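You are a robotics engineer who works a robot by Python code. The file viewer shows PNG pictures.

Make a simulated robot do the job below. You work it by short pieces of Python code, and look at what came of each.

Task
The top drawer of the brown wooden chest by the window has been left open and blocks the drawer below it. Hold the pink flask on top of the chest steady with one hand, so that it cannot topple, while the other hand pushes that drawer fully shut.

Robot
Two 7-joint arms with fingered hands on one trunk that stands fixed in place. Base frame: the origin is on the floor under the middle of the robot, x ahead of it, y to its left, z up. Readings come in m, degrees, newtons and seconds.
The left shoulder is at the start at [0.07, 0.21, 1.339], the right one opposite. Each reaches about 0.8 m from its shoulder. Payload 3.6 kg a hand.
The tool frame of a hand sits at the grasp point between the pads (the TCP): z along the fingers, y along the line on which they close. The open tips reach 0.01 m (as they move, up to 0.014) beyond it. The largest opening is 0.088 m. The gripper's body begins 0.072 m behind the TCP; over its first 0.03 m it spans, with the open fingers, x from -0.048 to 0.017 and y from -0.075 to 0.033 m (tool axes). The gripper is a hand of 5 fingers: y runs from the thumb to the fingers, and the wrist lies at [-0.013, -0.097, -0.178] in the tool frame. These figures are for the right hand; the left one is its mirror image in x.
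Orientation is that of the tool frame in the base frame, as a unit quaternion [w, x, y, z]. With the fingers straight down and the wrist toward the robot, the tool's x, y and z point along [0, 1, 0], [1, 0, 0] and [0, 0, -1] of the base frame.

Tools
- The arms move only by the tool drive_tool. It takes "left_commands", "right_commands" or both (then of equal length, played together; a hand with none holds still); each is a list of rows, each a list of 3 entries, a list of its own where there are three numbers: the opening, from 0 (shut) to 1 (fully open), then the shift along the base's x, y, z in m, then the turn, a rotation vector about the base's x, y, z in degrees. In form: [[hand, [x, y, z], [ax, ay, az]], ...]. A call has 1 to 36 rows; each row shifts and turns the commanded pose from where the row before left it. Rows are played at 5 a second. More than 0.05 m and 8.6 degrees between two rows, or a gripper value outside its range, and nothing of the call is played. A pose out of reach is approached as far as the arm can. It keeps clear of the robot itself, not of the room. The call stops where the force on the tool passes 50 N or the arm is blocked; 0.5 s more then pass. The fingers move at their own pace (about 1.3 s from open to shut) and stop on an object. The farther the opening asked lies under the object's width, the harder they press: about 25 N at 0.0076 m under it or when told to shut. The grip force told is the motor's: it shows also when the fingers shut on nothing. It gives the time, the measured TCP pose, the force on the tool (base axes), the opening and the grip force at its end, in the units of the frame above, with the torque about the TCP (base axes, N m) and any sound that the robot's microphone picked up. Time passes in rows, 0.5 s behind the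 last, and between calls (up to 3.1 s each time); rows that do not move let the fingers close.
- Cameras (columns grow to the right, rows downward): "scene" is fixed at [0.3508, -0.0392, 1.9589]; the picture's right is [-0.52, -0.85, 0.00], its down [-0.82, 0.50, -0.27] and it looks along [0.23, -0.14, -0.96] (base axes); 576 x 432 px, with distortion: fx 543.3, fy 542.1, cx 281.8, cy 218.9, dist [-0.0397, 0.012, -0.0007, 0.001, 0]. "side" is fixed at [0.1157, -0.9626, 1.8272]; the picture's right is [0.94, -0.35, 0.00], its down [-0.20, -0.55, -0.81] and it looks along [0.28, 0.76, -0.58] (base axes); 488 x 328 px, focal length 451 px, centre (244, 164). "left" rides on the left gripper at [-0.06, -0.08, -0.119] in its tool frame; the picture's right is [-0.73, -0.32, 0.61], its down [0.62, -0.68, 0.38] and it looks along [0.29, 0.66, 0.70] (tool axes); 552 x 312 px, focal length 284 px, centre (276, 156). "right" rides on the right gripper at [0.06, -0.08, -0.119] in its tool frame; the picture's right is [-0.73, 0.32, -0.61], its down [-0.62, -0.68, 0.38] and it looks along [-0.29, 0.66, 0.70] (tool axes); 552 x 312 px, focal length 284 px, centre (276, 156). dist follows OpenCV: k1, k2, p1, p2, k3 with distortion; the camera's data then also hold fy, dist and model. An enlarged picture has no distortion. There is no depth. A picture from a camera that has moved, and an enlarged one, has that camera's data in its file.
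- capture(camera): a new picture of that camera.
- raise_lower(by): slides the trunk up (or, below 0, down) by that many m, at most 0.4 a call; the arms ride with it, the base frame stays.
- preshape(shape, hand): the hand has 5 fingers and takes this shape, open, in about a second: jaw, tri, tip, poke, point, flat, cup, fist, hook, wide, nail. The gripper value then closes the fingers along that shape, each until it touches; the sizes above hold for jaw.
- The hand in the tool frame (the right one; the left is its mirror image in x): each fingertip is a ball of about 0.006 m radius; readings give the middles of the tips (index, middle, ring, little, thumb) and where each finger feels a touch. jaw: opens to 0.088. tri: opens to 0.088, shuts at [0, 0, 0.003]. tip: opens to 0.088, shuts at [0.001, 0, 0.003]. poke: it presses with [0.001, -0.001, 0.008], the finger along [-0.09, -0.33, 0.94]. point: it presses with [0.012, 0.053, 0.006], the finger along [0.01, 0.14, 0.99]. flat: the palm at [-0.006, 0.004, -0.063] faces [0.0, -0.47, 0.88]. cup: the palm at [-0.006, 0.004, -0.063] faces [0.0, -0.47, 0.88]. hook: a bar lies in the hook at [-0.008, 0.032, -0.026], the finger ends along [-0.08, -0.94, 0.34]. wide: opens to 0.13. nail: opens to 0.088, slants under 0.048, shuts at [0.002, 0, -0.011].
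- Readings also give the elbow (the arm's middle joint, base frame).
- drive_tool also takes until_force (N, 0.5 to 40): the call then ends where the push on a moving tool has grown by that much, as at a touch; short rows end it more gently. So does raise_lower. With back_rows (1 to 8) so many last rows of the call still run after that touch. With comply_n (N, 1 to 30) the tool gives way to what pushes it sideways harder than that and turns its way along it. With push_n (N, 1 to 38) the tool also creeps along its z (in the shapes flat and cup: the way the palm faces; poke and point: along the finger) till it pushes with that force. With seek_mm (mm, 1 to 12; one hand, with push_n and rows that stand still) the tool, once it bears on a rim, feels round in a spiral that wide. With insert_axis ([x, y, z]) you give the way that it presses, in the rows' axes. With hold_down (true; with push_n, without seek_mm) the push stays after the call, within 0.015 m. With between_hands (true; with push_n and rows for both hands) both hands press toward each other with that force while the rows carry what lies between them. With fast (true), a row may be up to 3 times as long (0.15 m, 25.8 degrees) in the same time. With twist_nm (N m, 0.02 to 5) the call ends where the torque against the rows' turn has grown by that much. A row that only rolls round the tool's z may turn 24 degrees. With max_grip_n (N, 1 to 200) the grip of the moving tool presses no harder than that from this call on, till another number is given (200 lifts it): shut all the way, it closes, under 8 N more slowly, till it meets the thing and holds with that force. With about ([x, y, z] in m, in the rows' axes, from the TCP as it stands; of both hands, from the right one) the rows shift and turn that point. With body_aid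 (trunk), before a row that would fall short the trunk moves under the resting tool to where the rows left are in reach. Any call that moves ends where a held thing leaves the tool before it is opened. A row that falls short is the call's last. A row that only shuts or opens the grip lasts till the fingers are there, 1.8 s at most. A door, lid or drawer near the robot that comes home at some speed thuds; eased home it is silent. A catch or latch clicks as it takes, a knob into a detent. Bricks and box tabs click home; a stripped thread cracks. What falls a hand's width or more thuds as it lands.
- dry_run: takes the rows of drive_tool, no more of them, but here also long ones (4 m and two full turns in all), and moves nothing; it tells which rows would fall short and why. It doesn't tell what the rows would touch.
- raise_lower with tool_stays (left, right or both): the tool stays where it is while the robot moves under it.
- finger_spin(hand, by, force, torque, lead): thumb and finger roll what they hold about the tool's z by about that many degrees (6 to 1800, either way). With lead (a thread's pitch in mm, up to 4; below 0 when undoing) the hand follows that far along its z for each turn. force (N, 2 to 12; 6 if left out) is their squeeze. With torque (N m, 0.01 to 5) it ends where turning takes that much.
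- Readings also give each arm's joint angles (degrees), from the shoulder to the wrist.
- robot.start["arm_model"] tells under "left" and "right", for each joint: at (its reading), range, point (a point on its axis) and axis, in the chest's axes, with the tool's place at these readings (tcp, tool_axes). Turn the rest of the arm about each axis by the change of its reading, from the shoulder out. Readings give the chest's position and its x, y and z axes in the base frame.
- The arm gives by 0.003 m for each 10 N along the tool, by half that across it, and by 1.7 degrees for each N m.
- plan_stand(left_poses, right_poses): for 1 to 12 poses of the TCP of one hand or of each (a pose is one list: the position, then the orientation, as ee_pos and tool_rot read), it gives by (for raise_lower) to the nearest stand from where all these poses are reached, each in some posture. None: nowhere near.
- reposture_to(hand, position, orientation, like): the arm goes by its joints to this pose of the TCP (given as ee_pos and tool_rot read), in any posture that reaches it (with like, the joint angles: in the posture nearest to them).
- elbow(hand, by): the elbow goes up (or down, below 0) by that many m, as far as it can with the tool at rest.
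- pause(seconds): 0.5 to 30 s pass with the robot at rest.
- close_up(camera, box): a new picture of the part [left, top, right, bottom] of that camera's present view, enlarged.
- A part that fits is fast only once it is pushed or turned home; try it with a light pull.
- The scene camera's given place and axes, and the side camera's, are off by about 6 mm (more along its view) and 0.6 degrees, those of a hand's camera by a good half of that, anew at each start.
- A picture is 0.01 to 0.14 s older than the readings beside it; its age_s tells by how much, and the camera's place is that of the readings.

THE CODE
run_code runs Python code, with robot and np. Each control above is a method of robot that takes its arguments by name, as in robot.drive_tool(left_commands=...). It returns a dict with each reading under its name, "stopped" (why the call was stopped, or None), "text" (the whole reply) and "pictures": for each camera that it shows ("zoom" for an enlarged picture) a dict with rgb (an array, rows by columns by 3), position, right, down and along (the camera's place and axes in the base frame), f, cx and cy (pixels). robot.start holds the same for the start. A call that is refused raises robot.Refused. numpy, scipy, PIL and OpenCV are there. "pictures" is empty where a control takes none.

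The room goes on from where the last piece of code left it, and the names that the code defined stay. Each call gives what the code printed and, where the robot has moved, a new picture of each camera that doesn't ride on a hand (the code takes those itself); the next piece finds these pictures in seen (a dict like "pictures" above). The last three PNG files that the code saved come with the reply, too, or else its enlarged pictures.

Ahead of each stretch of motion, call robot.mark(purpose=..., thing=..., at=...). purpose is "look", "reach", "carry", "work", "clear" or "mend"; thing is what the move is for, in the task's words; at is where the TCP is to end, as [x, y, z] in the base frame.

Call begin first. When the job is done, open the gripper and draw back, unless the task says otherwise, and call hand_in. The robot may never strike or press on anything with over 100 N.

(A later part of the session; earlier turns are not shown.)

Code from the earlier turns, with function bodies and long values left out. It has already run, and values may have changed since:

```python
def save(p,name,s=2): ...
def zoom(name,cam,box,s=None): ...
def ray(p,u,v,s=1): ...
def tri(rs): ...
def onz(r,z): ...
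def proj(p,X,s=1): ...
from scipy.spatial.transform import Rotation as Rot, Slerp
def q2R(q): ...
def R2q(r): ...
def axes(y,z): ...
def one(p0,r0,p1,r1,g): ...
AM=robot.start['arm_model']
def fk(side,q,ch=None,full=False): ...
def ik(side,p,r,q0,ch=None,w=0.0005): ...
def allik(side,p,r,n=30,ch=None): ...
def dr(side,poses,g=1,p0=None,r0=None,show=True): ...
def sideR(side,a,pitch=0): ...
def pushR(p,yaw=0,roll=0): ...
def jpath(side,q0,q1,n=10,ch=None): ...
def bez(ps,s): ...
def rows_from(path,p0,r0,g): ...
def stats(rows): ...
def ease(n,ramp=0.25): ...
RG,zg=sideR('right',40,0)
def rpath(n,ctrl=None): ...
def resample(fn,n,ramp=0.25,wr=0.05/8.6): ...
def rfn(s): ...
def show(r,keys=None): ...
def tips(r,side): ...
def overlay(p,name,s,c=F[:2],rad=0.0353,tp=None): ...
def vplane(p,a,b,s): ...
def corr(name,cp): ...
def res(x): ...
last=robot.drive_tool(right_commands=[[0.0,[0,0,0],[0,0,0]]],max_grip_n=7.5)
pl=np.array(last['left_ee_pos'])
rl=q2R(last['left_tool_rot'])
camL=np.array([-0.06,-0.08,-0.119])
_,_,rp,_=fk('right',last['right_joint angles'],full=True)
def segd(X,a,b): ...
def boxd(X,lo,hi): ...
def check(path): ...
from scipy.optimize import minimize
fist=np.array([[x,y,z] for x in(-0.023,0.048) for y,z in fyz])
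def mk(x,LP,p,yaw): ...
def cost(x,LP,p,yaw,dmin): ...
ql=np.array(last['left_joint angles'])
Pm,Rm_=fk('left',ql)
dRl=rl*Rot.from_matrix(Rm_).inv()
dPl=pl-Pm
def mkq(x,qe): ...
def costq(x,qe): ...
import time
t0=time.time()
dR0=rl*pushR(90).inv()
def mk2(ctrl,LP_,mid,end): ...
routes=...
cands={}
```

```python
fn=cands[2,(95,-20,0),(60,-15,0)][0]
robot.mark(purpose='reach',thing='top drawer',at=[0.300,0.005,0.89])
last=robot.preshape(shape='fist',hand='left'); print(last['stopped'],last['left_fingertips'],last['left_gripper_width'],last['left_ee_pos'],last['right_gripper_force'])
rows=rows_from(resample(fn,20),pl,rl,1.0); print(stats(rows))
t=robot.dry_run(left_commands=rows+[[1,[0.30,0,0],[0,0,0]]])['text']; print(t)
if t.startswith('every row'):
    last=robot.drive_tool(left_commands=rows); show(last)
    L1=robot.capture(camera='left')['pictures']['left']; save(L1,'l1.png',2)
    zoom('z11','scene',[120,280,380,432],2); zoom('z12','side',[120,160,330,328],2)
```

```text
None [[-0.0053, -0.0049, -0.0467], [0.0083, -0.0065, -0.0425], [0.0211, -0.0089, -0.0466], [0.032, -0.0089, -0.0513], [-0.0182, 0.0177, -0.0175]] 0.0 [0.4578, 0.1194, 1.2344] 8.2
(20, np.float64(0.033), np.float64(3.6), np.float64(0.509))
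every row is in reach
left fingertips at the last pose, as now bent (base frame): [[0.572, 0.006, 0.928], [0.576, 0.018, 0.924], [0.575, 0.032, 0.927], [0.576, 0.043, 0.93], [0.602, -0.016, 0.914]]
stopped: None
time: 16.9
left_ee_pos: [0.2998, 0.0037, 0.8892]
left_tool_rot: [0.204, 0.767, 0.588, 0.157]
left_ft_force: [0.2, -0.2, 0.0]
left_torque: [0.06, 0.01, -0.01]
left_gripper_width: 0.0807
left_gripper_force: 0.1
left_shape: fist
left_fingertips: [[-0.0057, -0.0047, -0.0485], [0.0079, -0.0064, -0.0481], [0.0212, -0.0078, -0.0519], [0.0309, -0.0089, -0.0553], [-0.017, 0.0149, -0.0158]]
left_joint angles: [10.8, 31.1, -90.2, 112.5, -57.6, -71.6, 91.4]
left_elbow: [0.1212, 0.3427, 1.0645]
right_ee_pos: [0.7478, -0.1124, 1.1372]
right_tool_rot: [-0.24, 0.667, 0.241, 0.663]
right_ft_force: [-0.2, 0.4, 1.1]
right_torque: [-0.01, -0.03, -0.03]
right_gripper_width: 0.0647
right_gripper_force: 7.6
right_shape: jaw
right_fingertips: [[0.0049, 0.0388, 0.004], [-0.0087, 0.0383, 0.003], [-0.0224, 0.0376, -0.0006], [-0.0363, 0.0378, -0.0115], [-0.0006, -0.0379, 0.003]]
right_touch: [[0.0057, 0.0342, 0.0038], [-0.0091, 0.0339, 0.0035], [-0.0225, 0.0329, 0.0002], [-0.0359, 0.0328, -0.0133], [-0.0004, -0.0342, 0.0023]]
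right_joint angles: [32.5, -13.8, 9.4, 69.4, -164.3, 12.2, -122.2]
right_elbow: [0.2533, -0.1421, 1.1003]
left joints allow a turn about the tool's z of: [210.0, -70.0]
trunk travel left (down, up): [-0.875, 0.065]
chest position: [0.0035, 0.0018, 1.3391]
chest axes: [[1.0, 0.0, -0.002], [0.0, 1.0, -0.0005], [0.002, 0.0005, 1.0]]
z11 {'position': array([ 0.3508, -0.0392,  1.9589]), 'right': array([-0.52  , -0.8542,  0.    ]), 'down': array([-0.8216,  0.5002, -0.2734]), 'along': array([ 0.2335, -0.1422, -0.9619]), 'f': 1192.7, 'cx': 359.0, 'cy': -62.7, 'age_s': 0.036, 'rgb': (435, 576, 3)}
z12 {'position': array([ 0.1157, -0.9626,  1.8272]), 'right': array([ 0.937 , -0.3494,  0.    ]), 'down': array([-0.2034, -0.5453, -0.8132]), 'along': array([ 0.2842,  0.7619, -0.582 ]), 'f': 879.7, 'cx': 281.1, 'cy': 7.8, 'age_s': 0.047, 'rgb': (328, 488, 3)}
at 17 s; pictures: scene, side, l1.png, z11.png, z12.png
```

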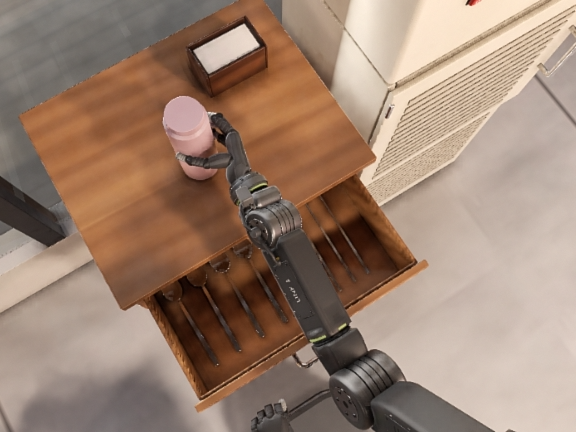

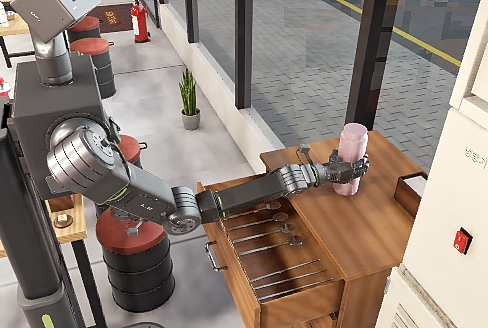

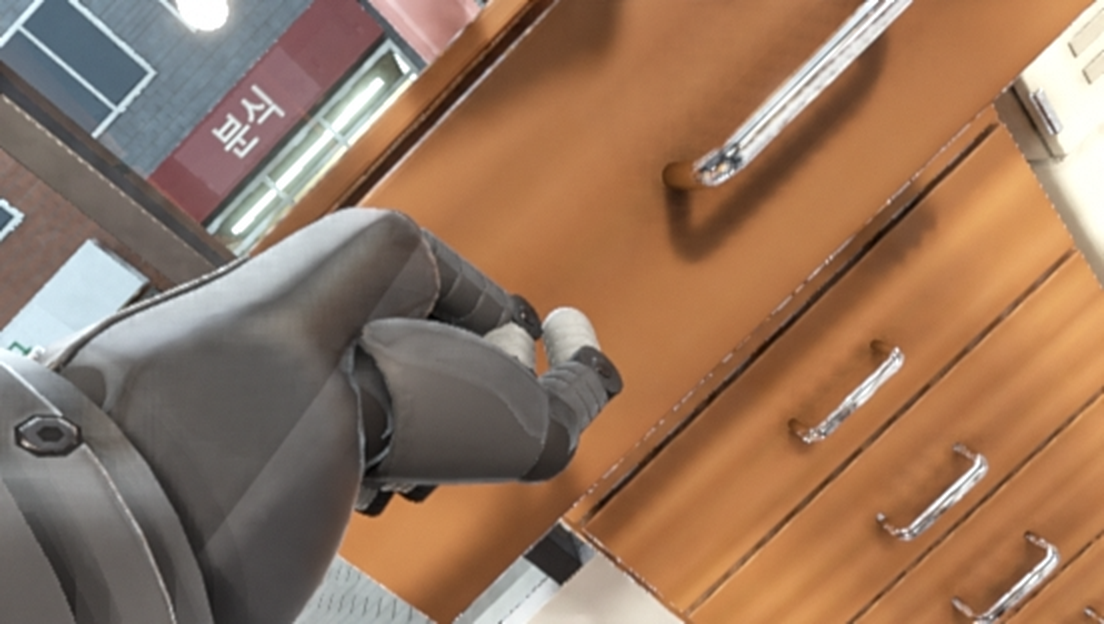

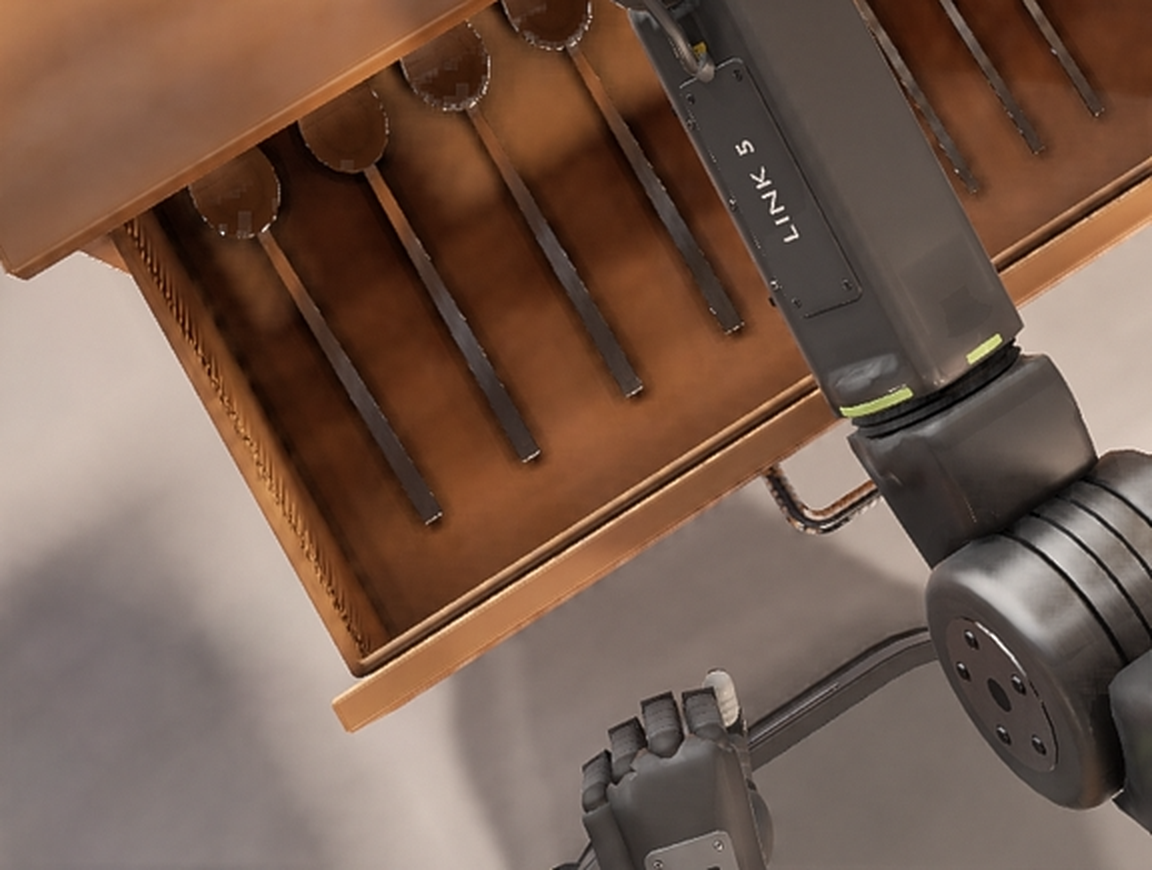

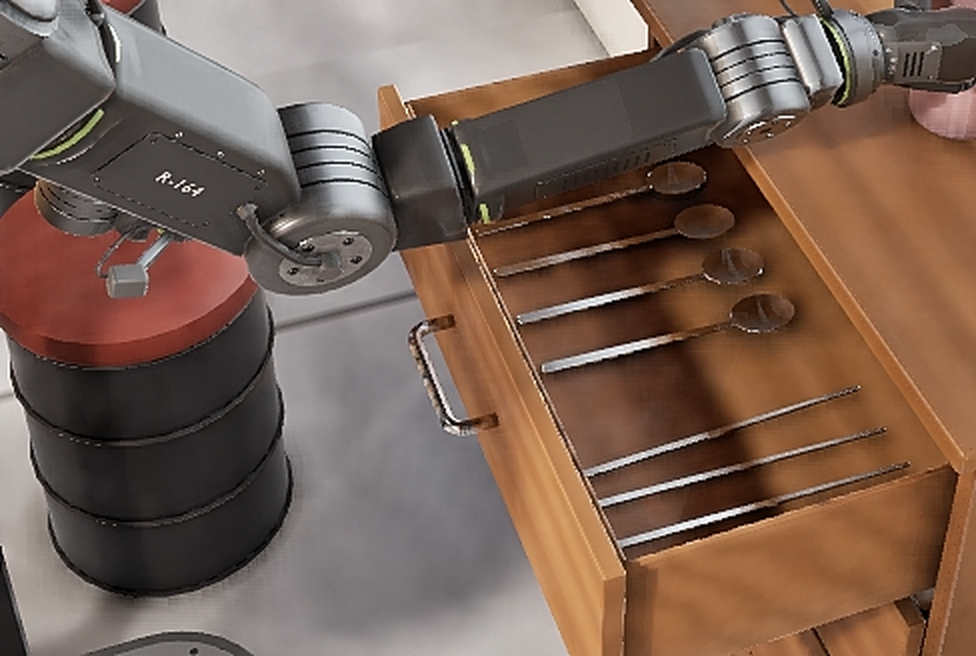

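```python
for uv,y in (((678,177),-0.080),((797,428),-0.080),((880,348),-0.181)):
    o,d=ray(L1,*uv,2); print((o+d*(y-o[1])/d[1]).round(3))
steps=[0.006,0.012,0.012,0.009,0.007,0.006,0.006,0.008,0.011]+[0.014]*9+[0.012,0.009,0.007,0.004]
print(sum(steps),len(steps))
rows=[[1.0,[s_,0,0],[0,0,0]] for s_ in steps]
t=robot.dry_run(left_commands=rows+[[1,[0.06,0,0],[0,0,0]]])['text']; print(t)
if t.startswith('every row'):
    robot.mark(purpose='work',thing='top drawer (push it shut)',at=[0.575,0.004,0.889])
    last=robot.drive_tool(left_commands=rows); show(last)
    L2=robot.capture(camera='left')['pictures']['left']; save(L2,'l2.png',2)
    zoom('z13','side',[230,140,400,328],2)
```

```text
[ 0.361 -0.08   0.898]
[ 0.569 -0.08   0.609]
[ 0.579 -0.181  0.6  ]
0.23500000000000001 22
every row is in reach
left fingertips at the last pose, as now bent (base frame): [[0.567, 0.006, 0.931], [0.569, 0.019, 0.929], [0.569, 0.033, 0.931], [0.568, 0.043, 0.934], [0.595, -0.014, 0.912]]
stopped: None
time: 21.8
left_ee_pos: [0.5342, 0.0035, 0.8909]
left_tool_rot: [0.205, 0.767, 0.588, 0.157]
left_ft_force: [-1.6, -0.6, 0.3]
left_torque: [-0.02, -0.05, 0.02]
left_gripper_width: 0.0807
left_gripper_force: 0.0
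left_shape: fist
left_fingertips: [[-0.0057, -0.0047, -0.0485], [0.0079, -0.0064, -0.0481], [0.0212, -0.0078, -0.0519], [0.0309, -0.0089, -0.0553], [-0.017, 0.0149, -0.0158]]
left_touch: [-, [0.0111, 0.0242, -0.0224], -, -, -]
left_joint angles: [30.6, 21.8, -74.9, 85.5, -35.0, -46.1, 87.2]
left_elbow: [0.227, 0.3, 1.0924]
right_ee_pos: [0.7473, -0.1116, 1.1375]
right_tool_rot: [-0.24, 0.666, 0.242, 0.663]
right_ft_force: [-0.4, 0.5, 0.0]
right_torque: [-0.1, 0.02, 0.01]
right_gripper_width: 0.0625
right_gripper_force: 7.6
right_shape: jaw
right_fingertips: [[0.0053, 0.0385, 0.0037], [-0.0087, 0.0383, 0.003], [-0.0224, 0.0376, -0.0006], [-0.0377, 0.0369, -0.0111], [0.0015, -0.038, 0.0014]]
right_touch: [[0.0045, 0.0339, 0.003], [-0.0088, 0.034, 0.0042], [-0.0223, 0.0335, 0.0008], [-0.0375, 0.0331, -0.0134], [0.0, -0.0335, 0.0022]]
right_joint angles: [32.4, -13.8, 9.3, 69.6, -164.3, 12.2, -122.3]
right_elbow: [0.2537, -0.1427, 1.1013]
left joints allow a turn about the tool's z of: [320.0, -70.0]
trunk travel left (down, up): [-0.875, 0.065]
chest position: [0.004, 0.0016, 1.3396]
chest axes: [[1.0, 0.0, -0.0024], [0.0, 1.0, -0.0003], [0.0024, 0.0003, 1.0]]
z13 {'position': array([ 0.1157, -0.9626,  1.8272]), 'right': array([ 0.937 , -0.3494,  0.    ]), 'down': array([-0.2034, -0.5453, -0.8132]), 'along': array([ 0.2842,  0.7619, -0.582 ]), 'f': 786.1, 'cx': 120.1, 'cy': 41.9, 'age_s': 0.035, 'rgb': (328, 488, 3)}
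at 22 s; pictures: scene, side, l2.png, z13.png
```

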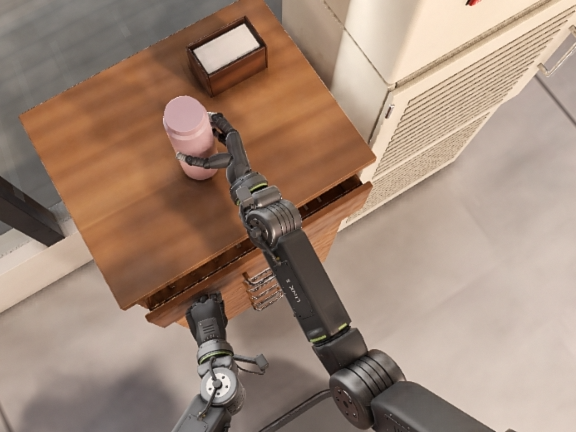

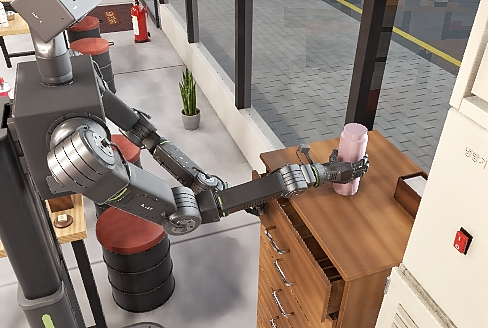

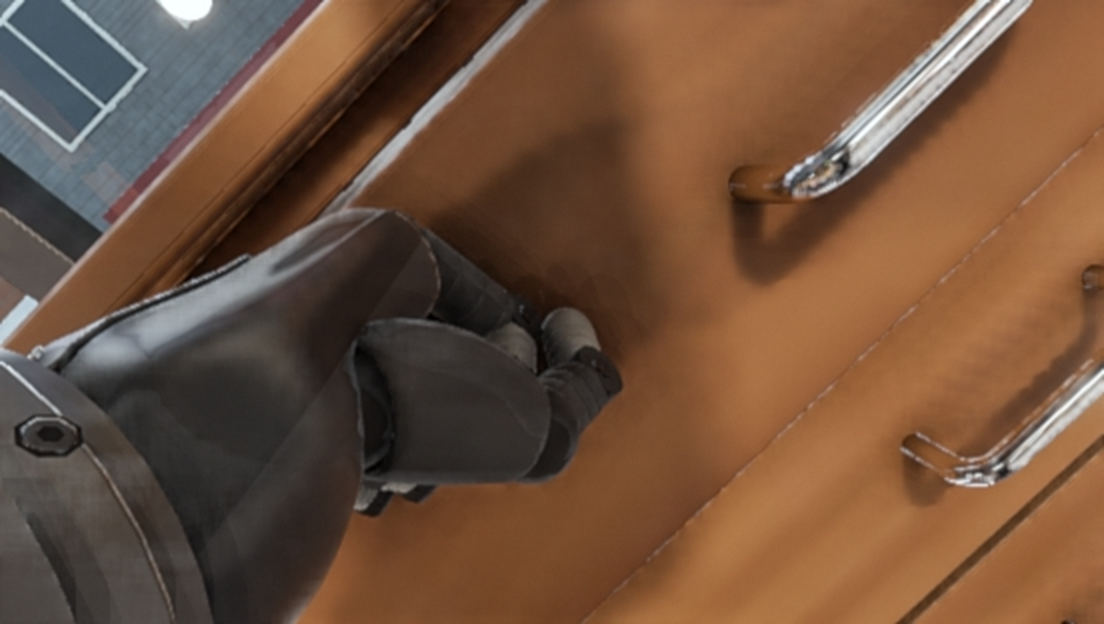

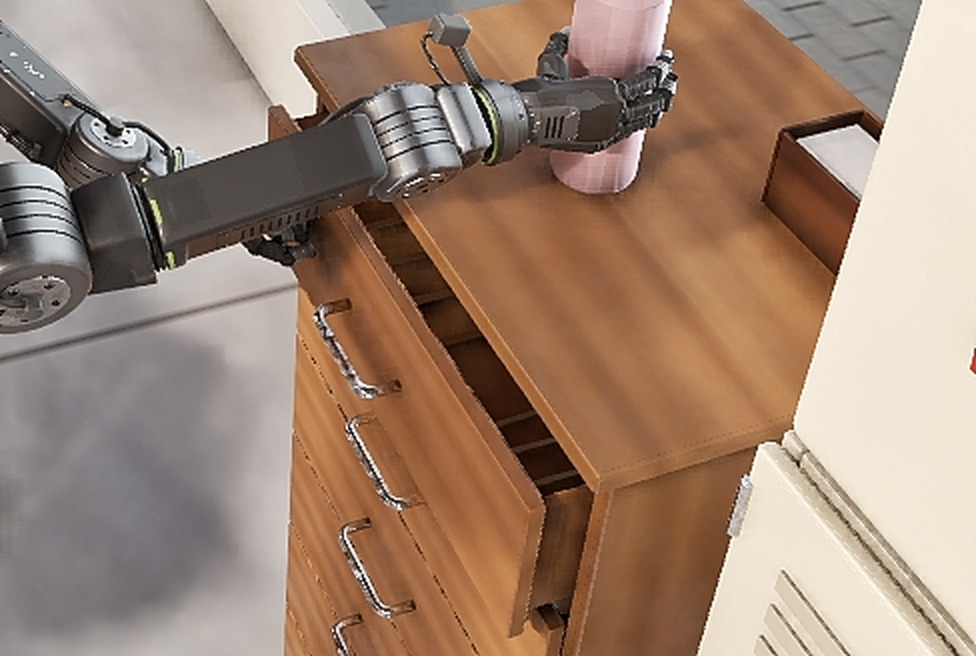

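```python
steps=[0.004]+[0.005]*4+[0.004,0.003]+[0.0022]*13
rows=[[1.0,[s_,0,0],[0,0,0]] for s_ in steps]; print(sum(steps))
robot.mark(purpose='work',thing='top drawer (push it shut)',at=[0.573,0.004,0.89])
last=robot.drive_tool(left_commands=rows,until_force=10); show(last)
L3=robot.capture(camera='left')['pictures']['left']; save(L3,'l3.png',2)
zoom('z14','side',[290,235,400,328],2); zoom('z15','scene',[100,150,400,360],2)
```

```text
0.0596
stopped: stopped in row 15 (left hand): the force on the tool changed by as much as was asked; the commanded pose now lies on the row's line, as far along as the tool got
time: 25.2
left_ee_pos: [0.575, 0.0037, 0.8913]
left_tool_rot: [0.207, 0.766, 0.587, 0.16]
left_ft_force: [-6.8, 0.7, -0.2]
left_torque: [-0.02, -0.24, 0.04]
left_gripper_width: 0.0807
left_gripper_force: 0.0
left_shape: fist
left_fingertips: [[-0.0057, -0.0047, -0.0485], [0.0078, -0.0069, -0.0504], [0.0209, -0.0083, -0.0529], [0.0309, -0.0089, -0.0553], [-0.017, 0.0149, -0.0158]]
left_touch: [-, [0.0096, 0.023, -0.0233], -, -, -]
left_joint angles: [34.5, 18.9, -74.0, 77.4, -33.4, -41.2, 87.8]
left_elbow: [0.2442, 0.2832, 1.0953]
right_ee_pos: [0.7474, -0.1116, 1.1377]
right_tool_rot: [-0.24, 0.667, 0.241, 0.663]
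right_ft_force: [-0.8, -0.5, -0.1]
right_torque: [-0.04, 0.06, 0.01]
right_gripper_width: 0.0622
right_gripper_force: 7.4
right_shape: jaw
right_fingertips: [[0.0053, 0.0385, 0.0037], [-0.0087, 0.0383, 0.003], [-0.0224, 0.0376, -0.0006], [-0.0377, 0.0369, -0.0111], [-0.0002, -0.0386, 0.0023]]
right_touch: [[0.005, 0.0338, 0.0032], [-0.0091, 0.0341, 0.0037], [-0.0234, 0.0333, 0.0007], [-0.0374, 0.0327, -0.0127], [-0.0003, -0.0344, 0.0027]]
right_joint angles: [32.5, -13.9, 9.5, 69.5, -164.3, 12.4, -122.2]
right_elbow: [0.2564, -0.1417, 1.1026]
left joints allow a turn about the tool's z of: [320.0, -80.0]
trunk travel left (down, up): [-0.875, 0.065]
chest position: [0.0034, 0.0018, 1.3388]
chest axes: [[1.0, 0.0, -0.0019], [0.0, 1.0, -0.0005], [0.0019, 0.0005, 1.0]]
heard: thud
stopped in row 15 (left hand): the force on the tool changed by as much as was asked; the commanded pose now lies on the row's line, as far along as the tool got
z14 {'position': array([ 0.1157, -0.9626,  1.8272]), 'right': array([ 0.937 , -0.3494,  0.    ]), 'down': array([-0.2034, -0.5453, -0.8132]), 'along': array([ 0.2842,  0.7619, -0.582 ]), 'f': 1589.2, 'cx': -112.2, 'cy': -250.4, 'age_s': 0.027, 'rgb': (328, 488, 3)}
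z15 {'position': array([ 0.3508, -0.0392,  1.9589]), 'right': array([-0.52  , -0.8542,  0.    ]), 'down': array([-0.8216,  0.5002, -0.2734]), 'along': array([ 0.2335, -0.1422, -0.9619]), 'f': 1036.3, 'cx': 349.6, 'cy': 147.7, 'age_s': 0.049, 'rgb': (435, 576, 3)}
at 25 s; pictures: scene, side, l3.png, z14.png, z15.png
```

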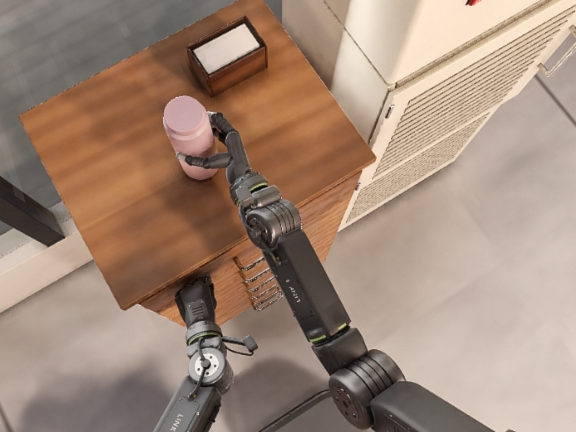

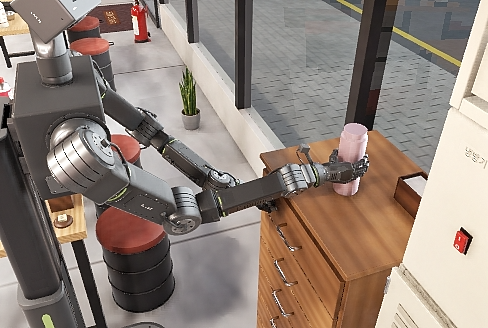

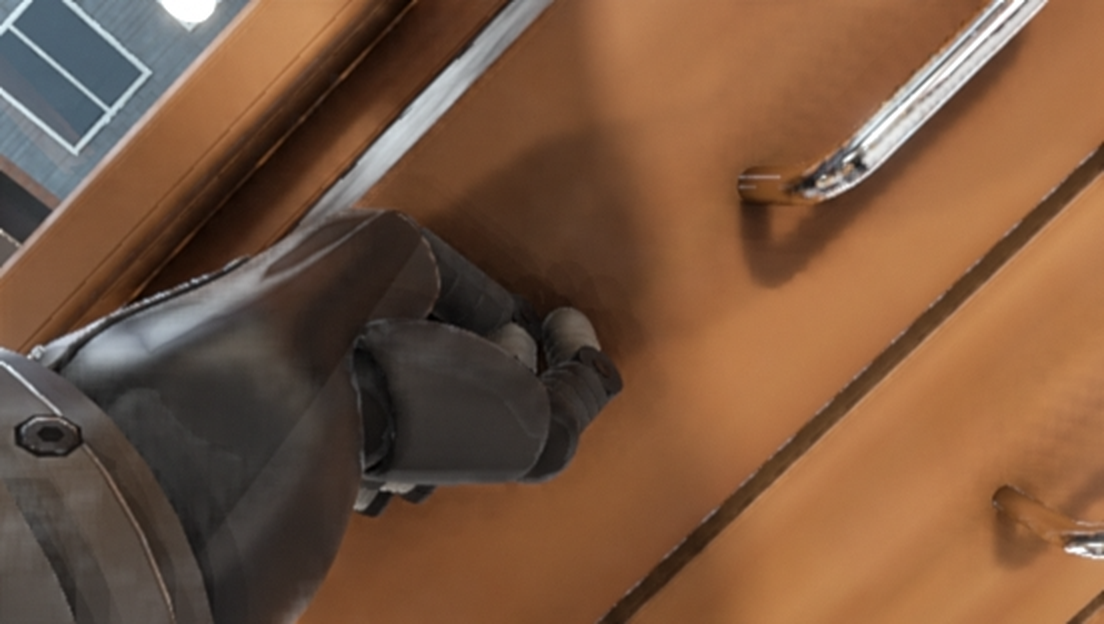

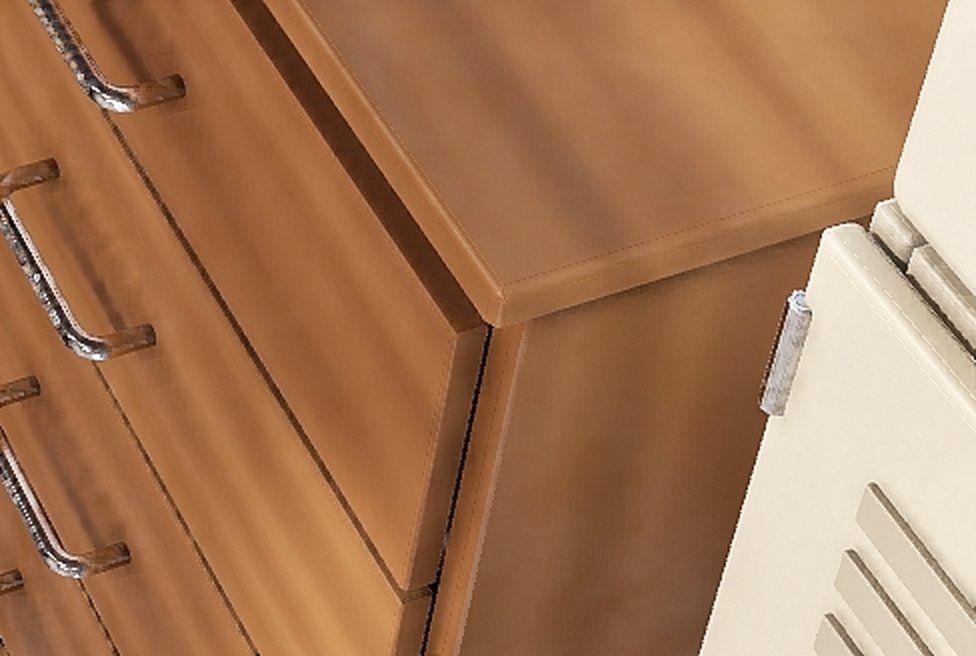

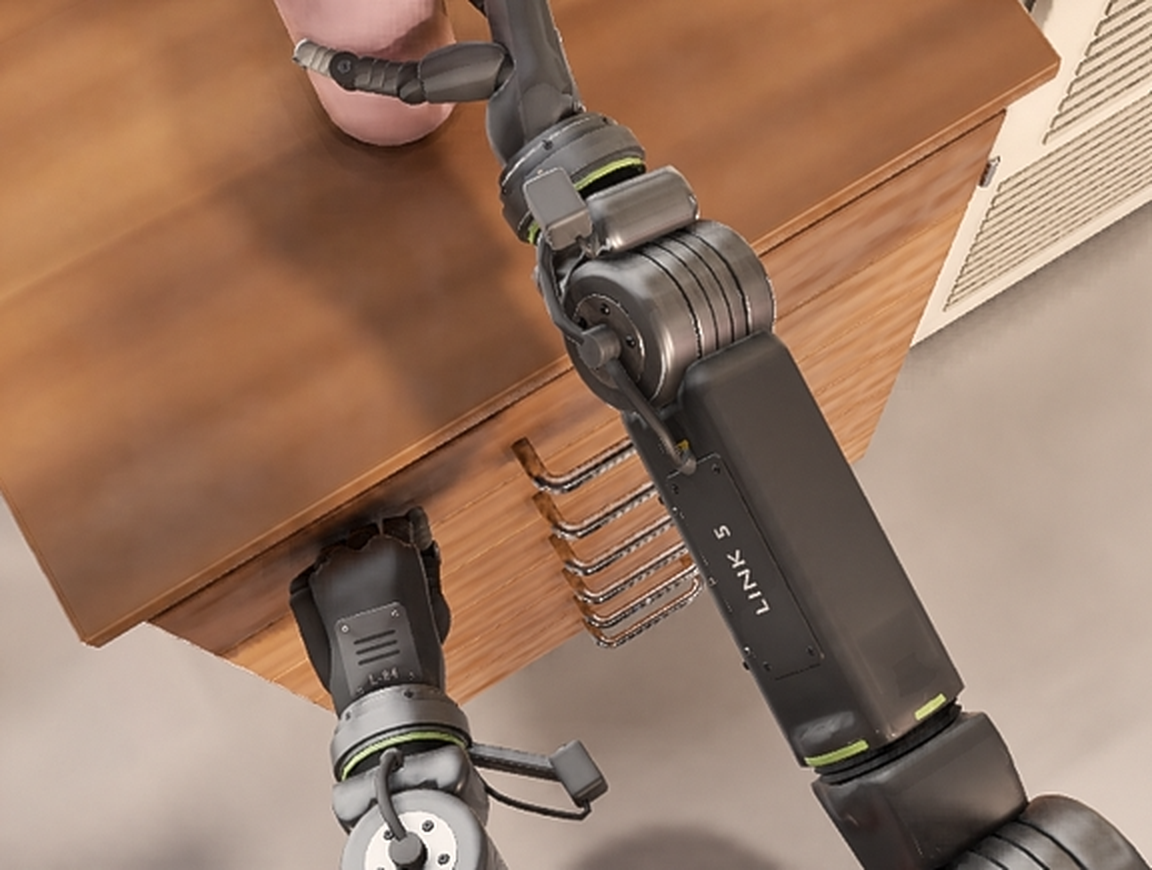

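```python
d=np.array([-0.15,0.04,0.01]); s=np.r_[0,ease(8,0.4)]
rows=[[1.0,list(map(float,d*k)),[0,0,0]] for k in np.diff(s)]
t=robot.dry_run(left_commands=rows)['text']; print(t)
if t.startswith('every row'):
    robot.mark(purpose='clear',thing='top drawer',at=[float(v) for v in np.array(last['left_ee_pos'])+d])
    last=robot.drive_tool(left_commands=rows); show(last)
    L4=robot.capture(camera='left')['pictures']['left']; save(L4,'l4.png',2)
    zoom('z16','side',[305,265,375,328],2); zoom('z17','scene',[150,80,310,200],2)
```

```text
every row is in reach
left fingertips at the last pose, as now bent (base frame): [[0.397, 0.046, 0.941], [0.397, 0.06, 0.94], [0.398, 0.073, 0.942], [0.399, 0.083, 0.944], [0.426, 0.026, 0.922]]
stopped: None
time: 27.5
left_ee_pos: [0.4267, 0.0439, 0.901]
left_tool_rot: [0.205, 0.767, 0.588, 0.157]
left_ft_force: [0.5, 0.4, 0.7]
left_torque: [0.0, -0.01, 0.0]
left_gripper_width: 0.0807
left_gripper_force: 0.0
left_shape: fist
left_fingertips: [[-0.0057, -0.0047, -0.0485], [0.0085, -0.0069, -0.0478], [0.0204, -0.0078, -0.0532], [0.0309, -0.0089, -0.0553], [-0.017, 0.0149, -0.0158]]
left_joint angles: [17.7, 35.2, -75.3, 108.4, -43.0, -55.0, 86.9]
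left_elbow: [0.1551, 0.3632, 1.0837]
right_ee_pos: [0.7476, -0.1116, 1.1376]
right_tool_rot: [-0.24, 0.667, 0.242, 0.663]
right_ft_force: [-0.1, 0.4, -0.1]
right_torque: [-0.13, -0.02, 0.02]
right_gripper_width: 0.062
right_gripper_force: 7.5
right_shape: jaw
right_fingertips: [[0.0053, 0.0385, 0.0037], [-0.0087, 0.0383, 0.003], [-0.0224, 0.0376, -0.0006], [-0.0377, 0.0369, -0.0111], [-0.0002, -0.0386, 0.0023]]
right_touch: [[0.005, 0.0345, 0.0024], [-0.0091, 0.034, 0.0038], [-0.0232, 0.0327, 0.0014], [-0.0392, 0.0332, -0.0119], [-0.0003, -0.034, 0.0021]]
right_joint angles: [32.4, -13.8, 9.3, 69.5, -164.2, 12.2, -122.3]
right_elbow: [0.2555, -0.1411, 1.1016]
left joints allow a turn about the tool's z of: [110.0, -80.0]
trunk travel left (down, up): [-0.875, 0.065]
chest position: [0.0038, 0.0004, 1.3387]
chest axes: [[1.0, 0.0, -0.0025], [0.0, 1.0, -0.0005], [0.0025, 0.0005, 1.0]]
z16 {'position': array([ 0.1157, -0.9626,  1.8272]), 'right': array([ 0.937 , -0.3494,  0.    ]), 'down': array([-0.2034, -0.5453, -0.8132]), 'along': array([ 0.2842,  0.7619, -0.582 ]), 'f': 2345.9, 'cx': -255.8, 'cy': -525.8, 'age_s': 0.037, 'rgb': (328, 488, 3)}
z17 {'position': array([ 0.3508, -0.0392,  1.9589]), 'right': array([-0.52  , -0.8542,  0.    ]), 'down': array([-0.8216,  0.5002, -0.2734]), 'along': array([ 0.2335, -0.1422, -0.9619]), 'f': 1946.8, 'cx': 474.6, 'cy': 501.9, 'age_s': 0.026, 'rgb': (435, 576, 3)}
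at 28 s; pictures: scene, side, l4.png, z16.png, z17.png
```

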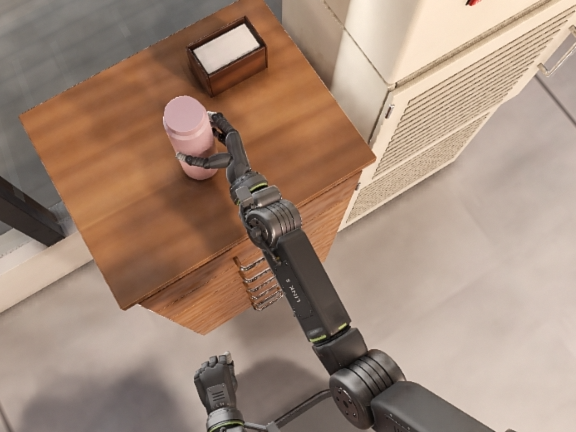

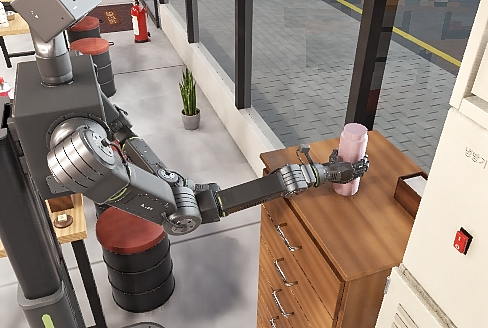

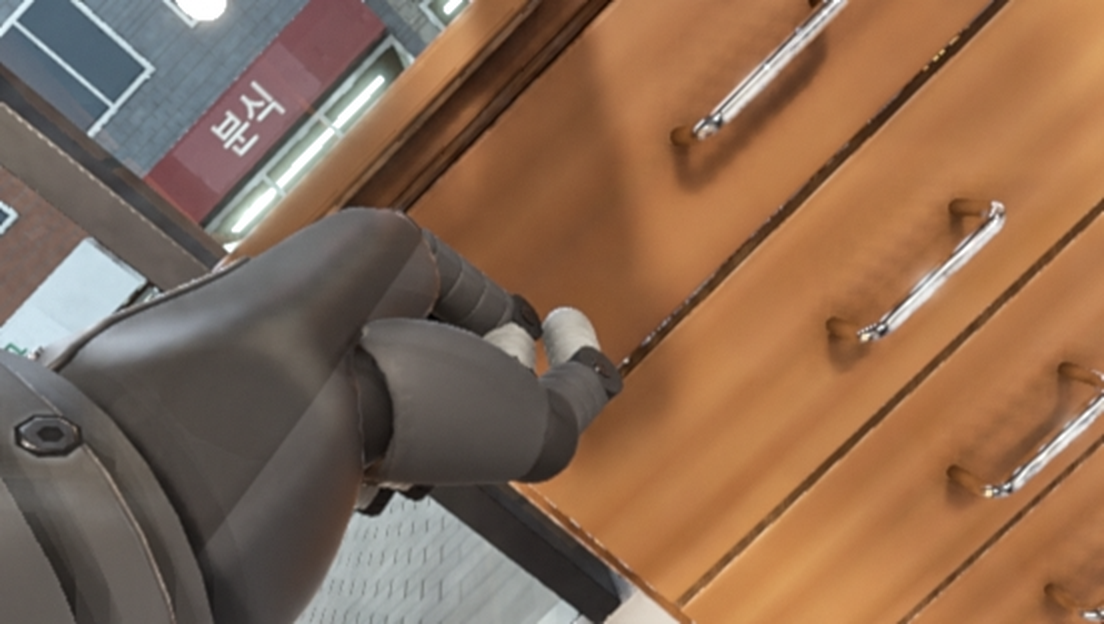

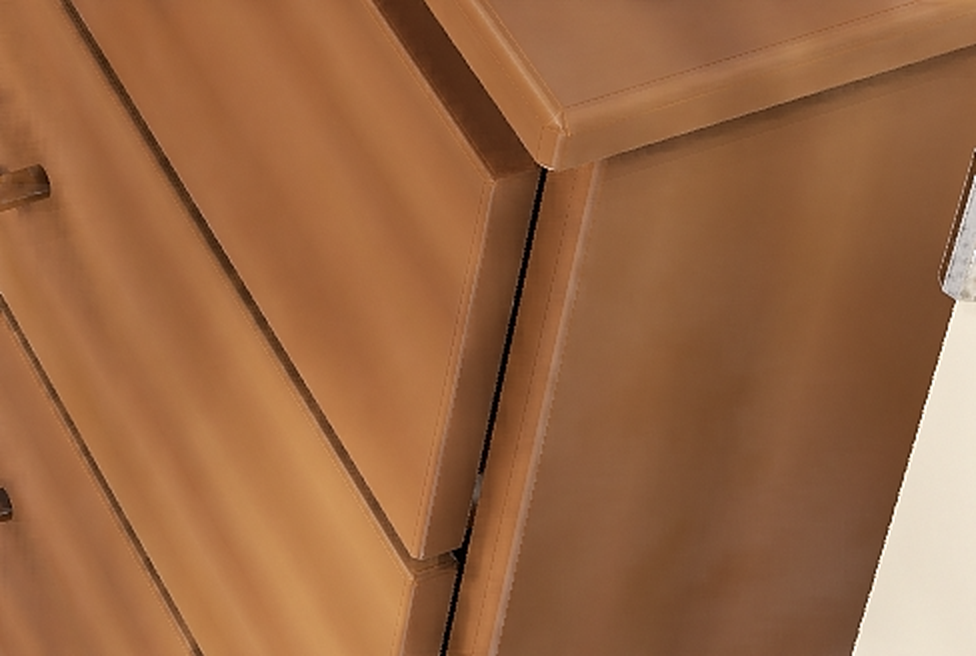

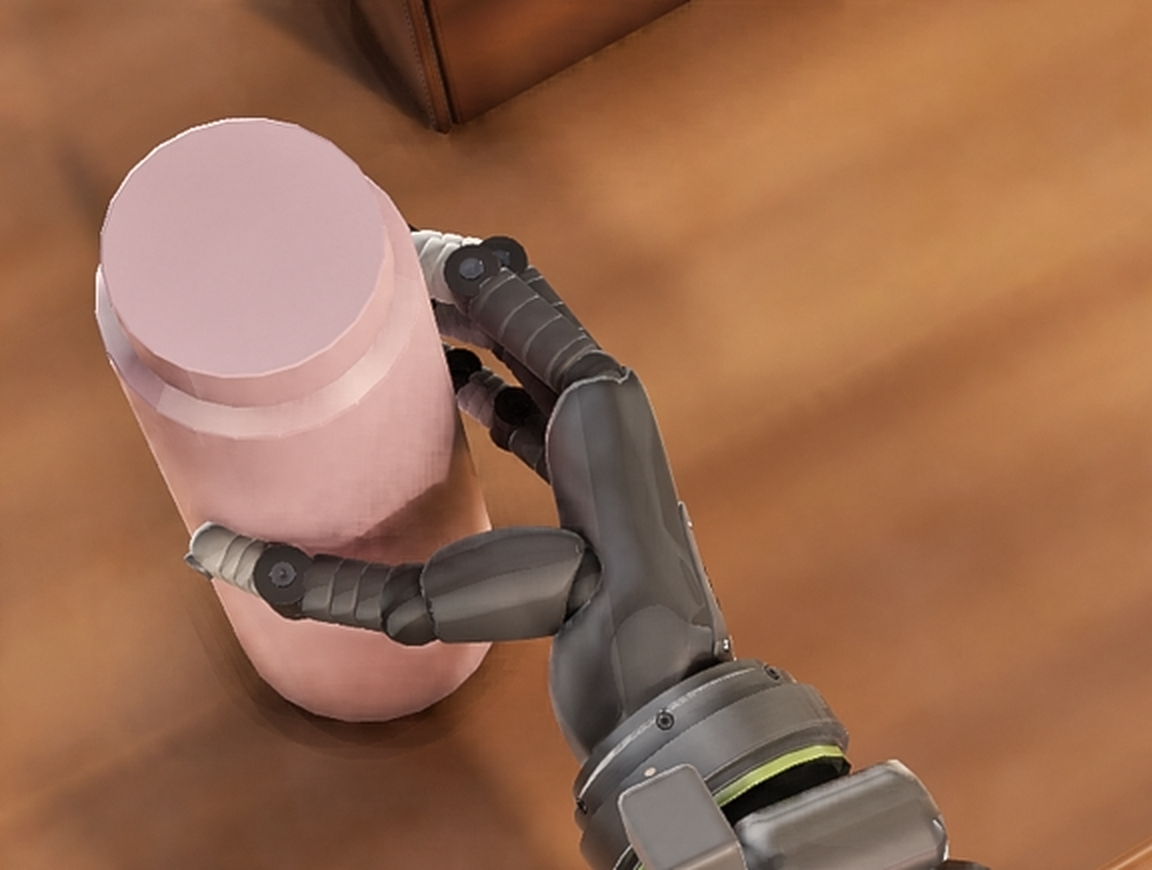

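```python
p=np.array(last['right_ee_pos']); rr=q2R(last['right_tool_rot'])
end=p-0.12*zg+np.array([-0.04,0,0.03])
path=[(bez([p,p-0.07*zg,p-0.11*zg,end],s),rr) for s in ease(11,0.4)]
rows=[[1.0,[0,0,0],[0,0,0]],[1.0,[0,0,0],[0,0,0]]]+rows_from(path,p,rr,1.0)
t=robot.dry_run(right_commands=rows)['text']; print(stats(rows),t)
if t.startswith('every row'):
    robot.mark(purpose='clear',thing='pink flask',at=[float(v) for v in end])
    last=robot.drive_tool(right_commands=rows); show(last)
    zoom('z18','scene',[150,80,310,200],2); zoom('z19','side',[230,110,440,328],2)
```

```text
(13, np.float64(0.021), np.float64(0.0), np.float64(0.161)) every row is in reach
right fingertips at the last pose, as now bent (base frame): [[0.642, -0.216, 1.172], [0.642, -0.216, 1.158], [0.64, -0.218, 1.144], [0.631, -0.225, 1.13], [0.593, -0.159, 1.167]]
stopped: None
time: 35.5
left_ee_pos: [0.4266, 0.0436, 0.9013]
left_tool_rot: [0.205, 0.767, 0.588, 0.157]
left_ft_force: [0.4, 0.1, 0.4]
left_torque: [-0.03, -0.01, -0.02]
left_gripper_width: 0.0807
left_gripper_force: 0.1
left_shape: fist
left_fingertips: [[-0.0057, -0.0047, -0.0485], [0.0085, -0.0069, -0.0478], [0.0204, -0.0078, -0.0532], [0.0309, -0.0089, -0.0553], [-0.017, 0.0149, -0.0158]]
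left_joint angles: [17.8, 35.2, -75.2, 108.4, -42.8, -55.0, 86.8]
left_elbow: [0.1584, 0.3659, 1.0874]
right_ee_pos: [0.6162, -0.1909, 1.1677]
right_tool_rot: [-0.24, 0.667, 0.241, 0.663]
right_ft_force: [0.0, -0.9, -0.3]
right_torque: [0.02, -0.01, 0.02]
right_gripper_width: 0.0815
right_gripper_force: 0.0
right_shape: jaw
right_fingertips: [[0.0057, 0.0502, 0.0021], [-0.009, 0.0496, 0.0034], [-0.0226, 0.0508, -0.0001], [-0.0368, 0.049, -0.0172], [0.0, -0.0497, 0.001]]
right_joint angles: [9.3, -3.6, 6.4, 110.2, -163.4, 31.0, -109.1]
right_elbow: [0.1472, -0.1929, 1.0434]
right joints allow a turn about the tool's z of: [10.0, -130.0]
trunk travel left (down, up): [-0.875, 0.065]
chest position: [0.0007, 0.0002, 1.3378]
chest axes: [[1.0, 0.0, -0.0019], [0.0, 1.0, -0.0002], [0.0019, 0.0002, 1.0]]
z18 {'position': array([ 0.3508, -0.0392,  1.9589]), 'right': array([-0.52  , -0.8542,  0.    ]), 'down': array([-0.8216,  0.5002, -0.2734]), 'along': array([ 0.2335, -0.1422, -0.9619]), 'f': 1946.8, 'cx': 474.6, 'cy': 501.9, 'age_s': 0.039, 'rgb': (435, 576, 3)}
z19 {'position': array([ 0.1157, -0.9626,  1.8272]), 'right': array([ 0.937 , -0.3494,  0.    ]), 'down': array([-0.2034, -0.5453, -0.8132]), 'along': array([ 0.2842,  0.7619, -0.582 ]), 'f': 677.9, 'cx': 120.9, 'cy': 81.2, 'age_s': 0.048, 'rgb': (328, 488, 3)}
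at 37 s; pictures: scene, side, z18.png, z19.png
```

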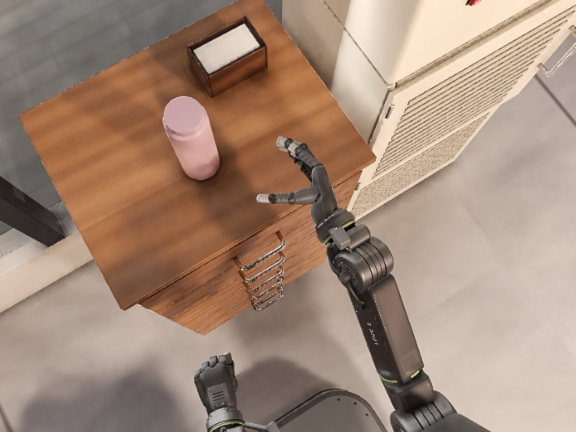

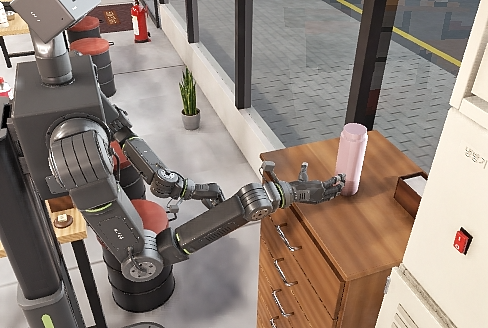

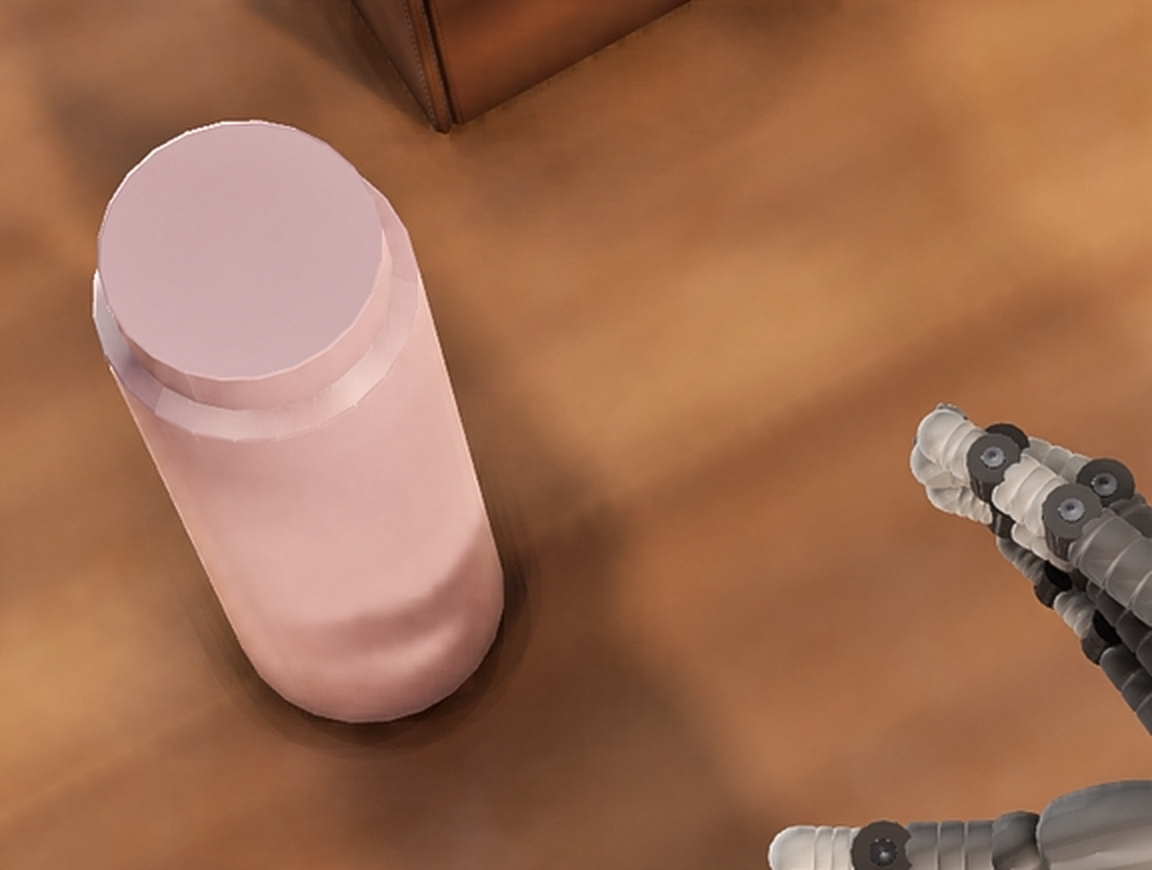

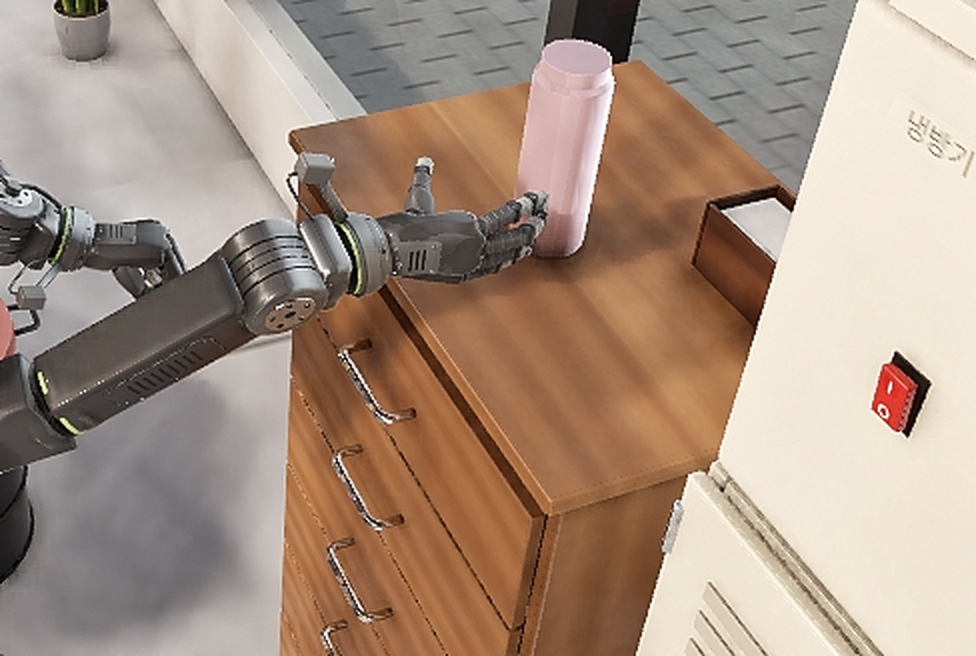

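Request:
hand_in()

```text
Handed in.
```

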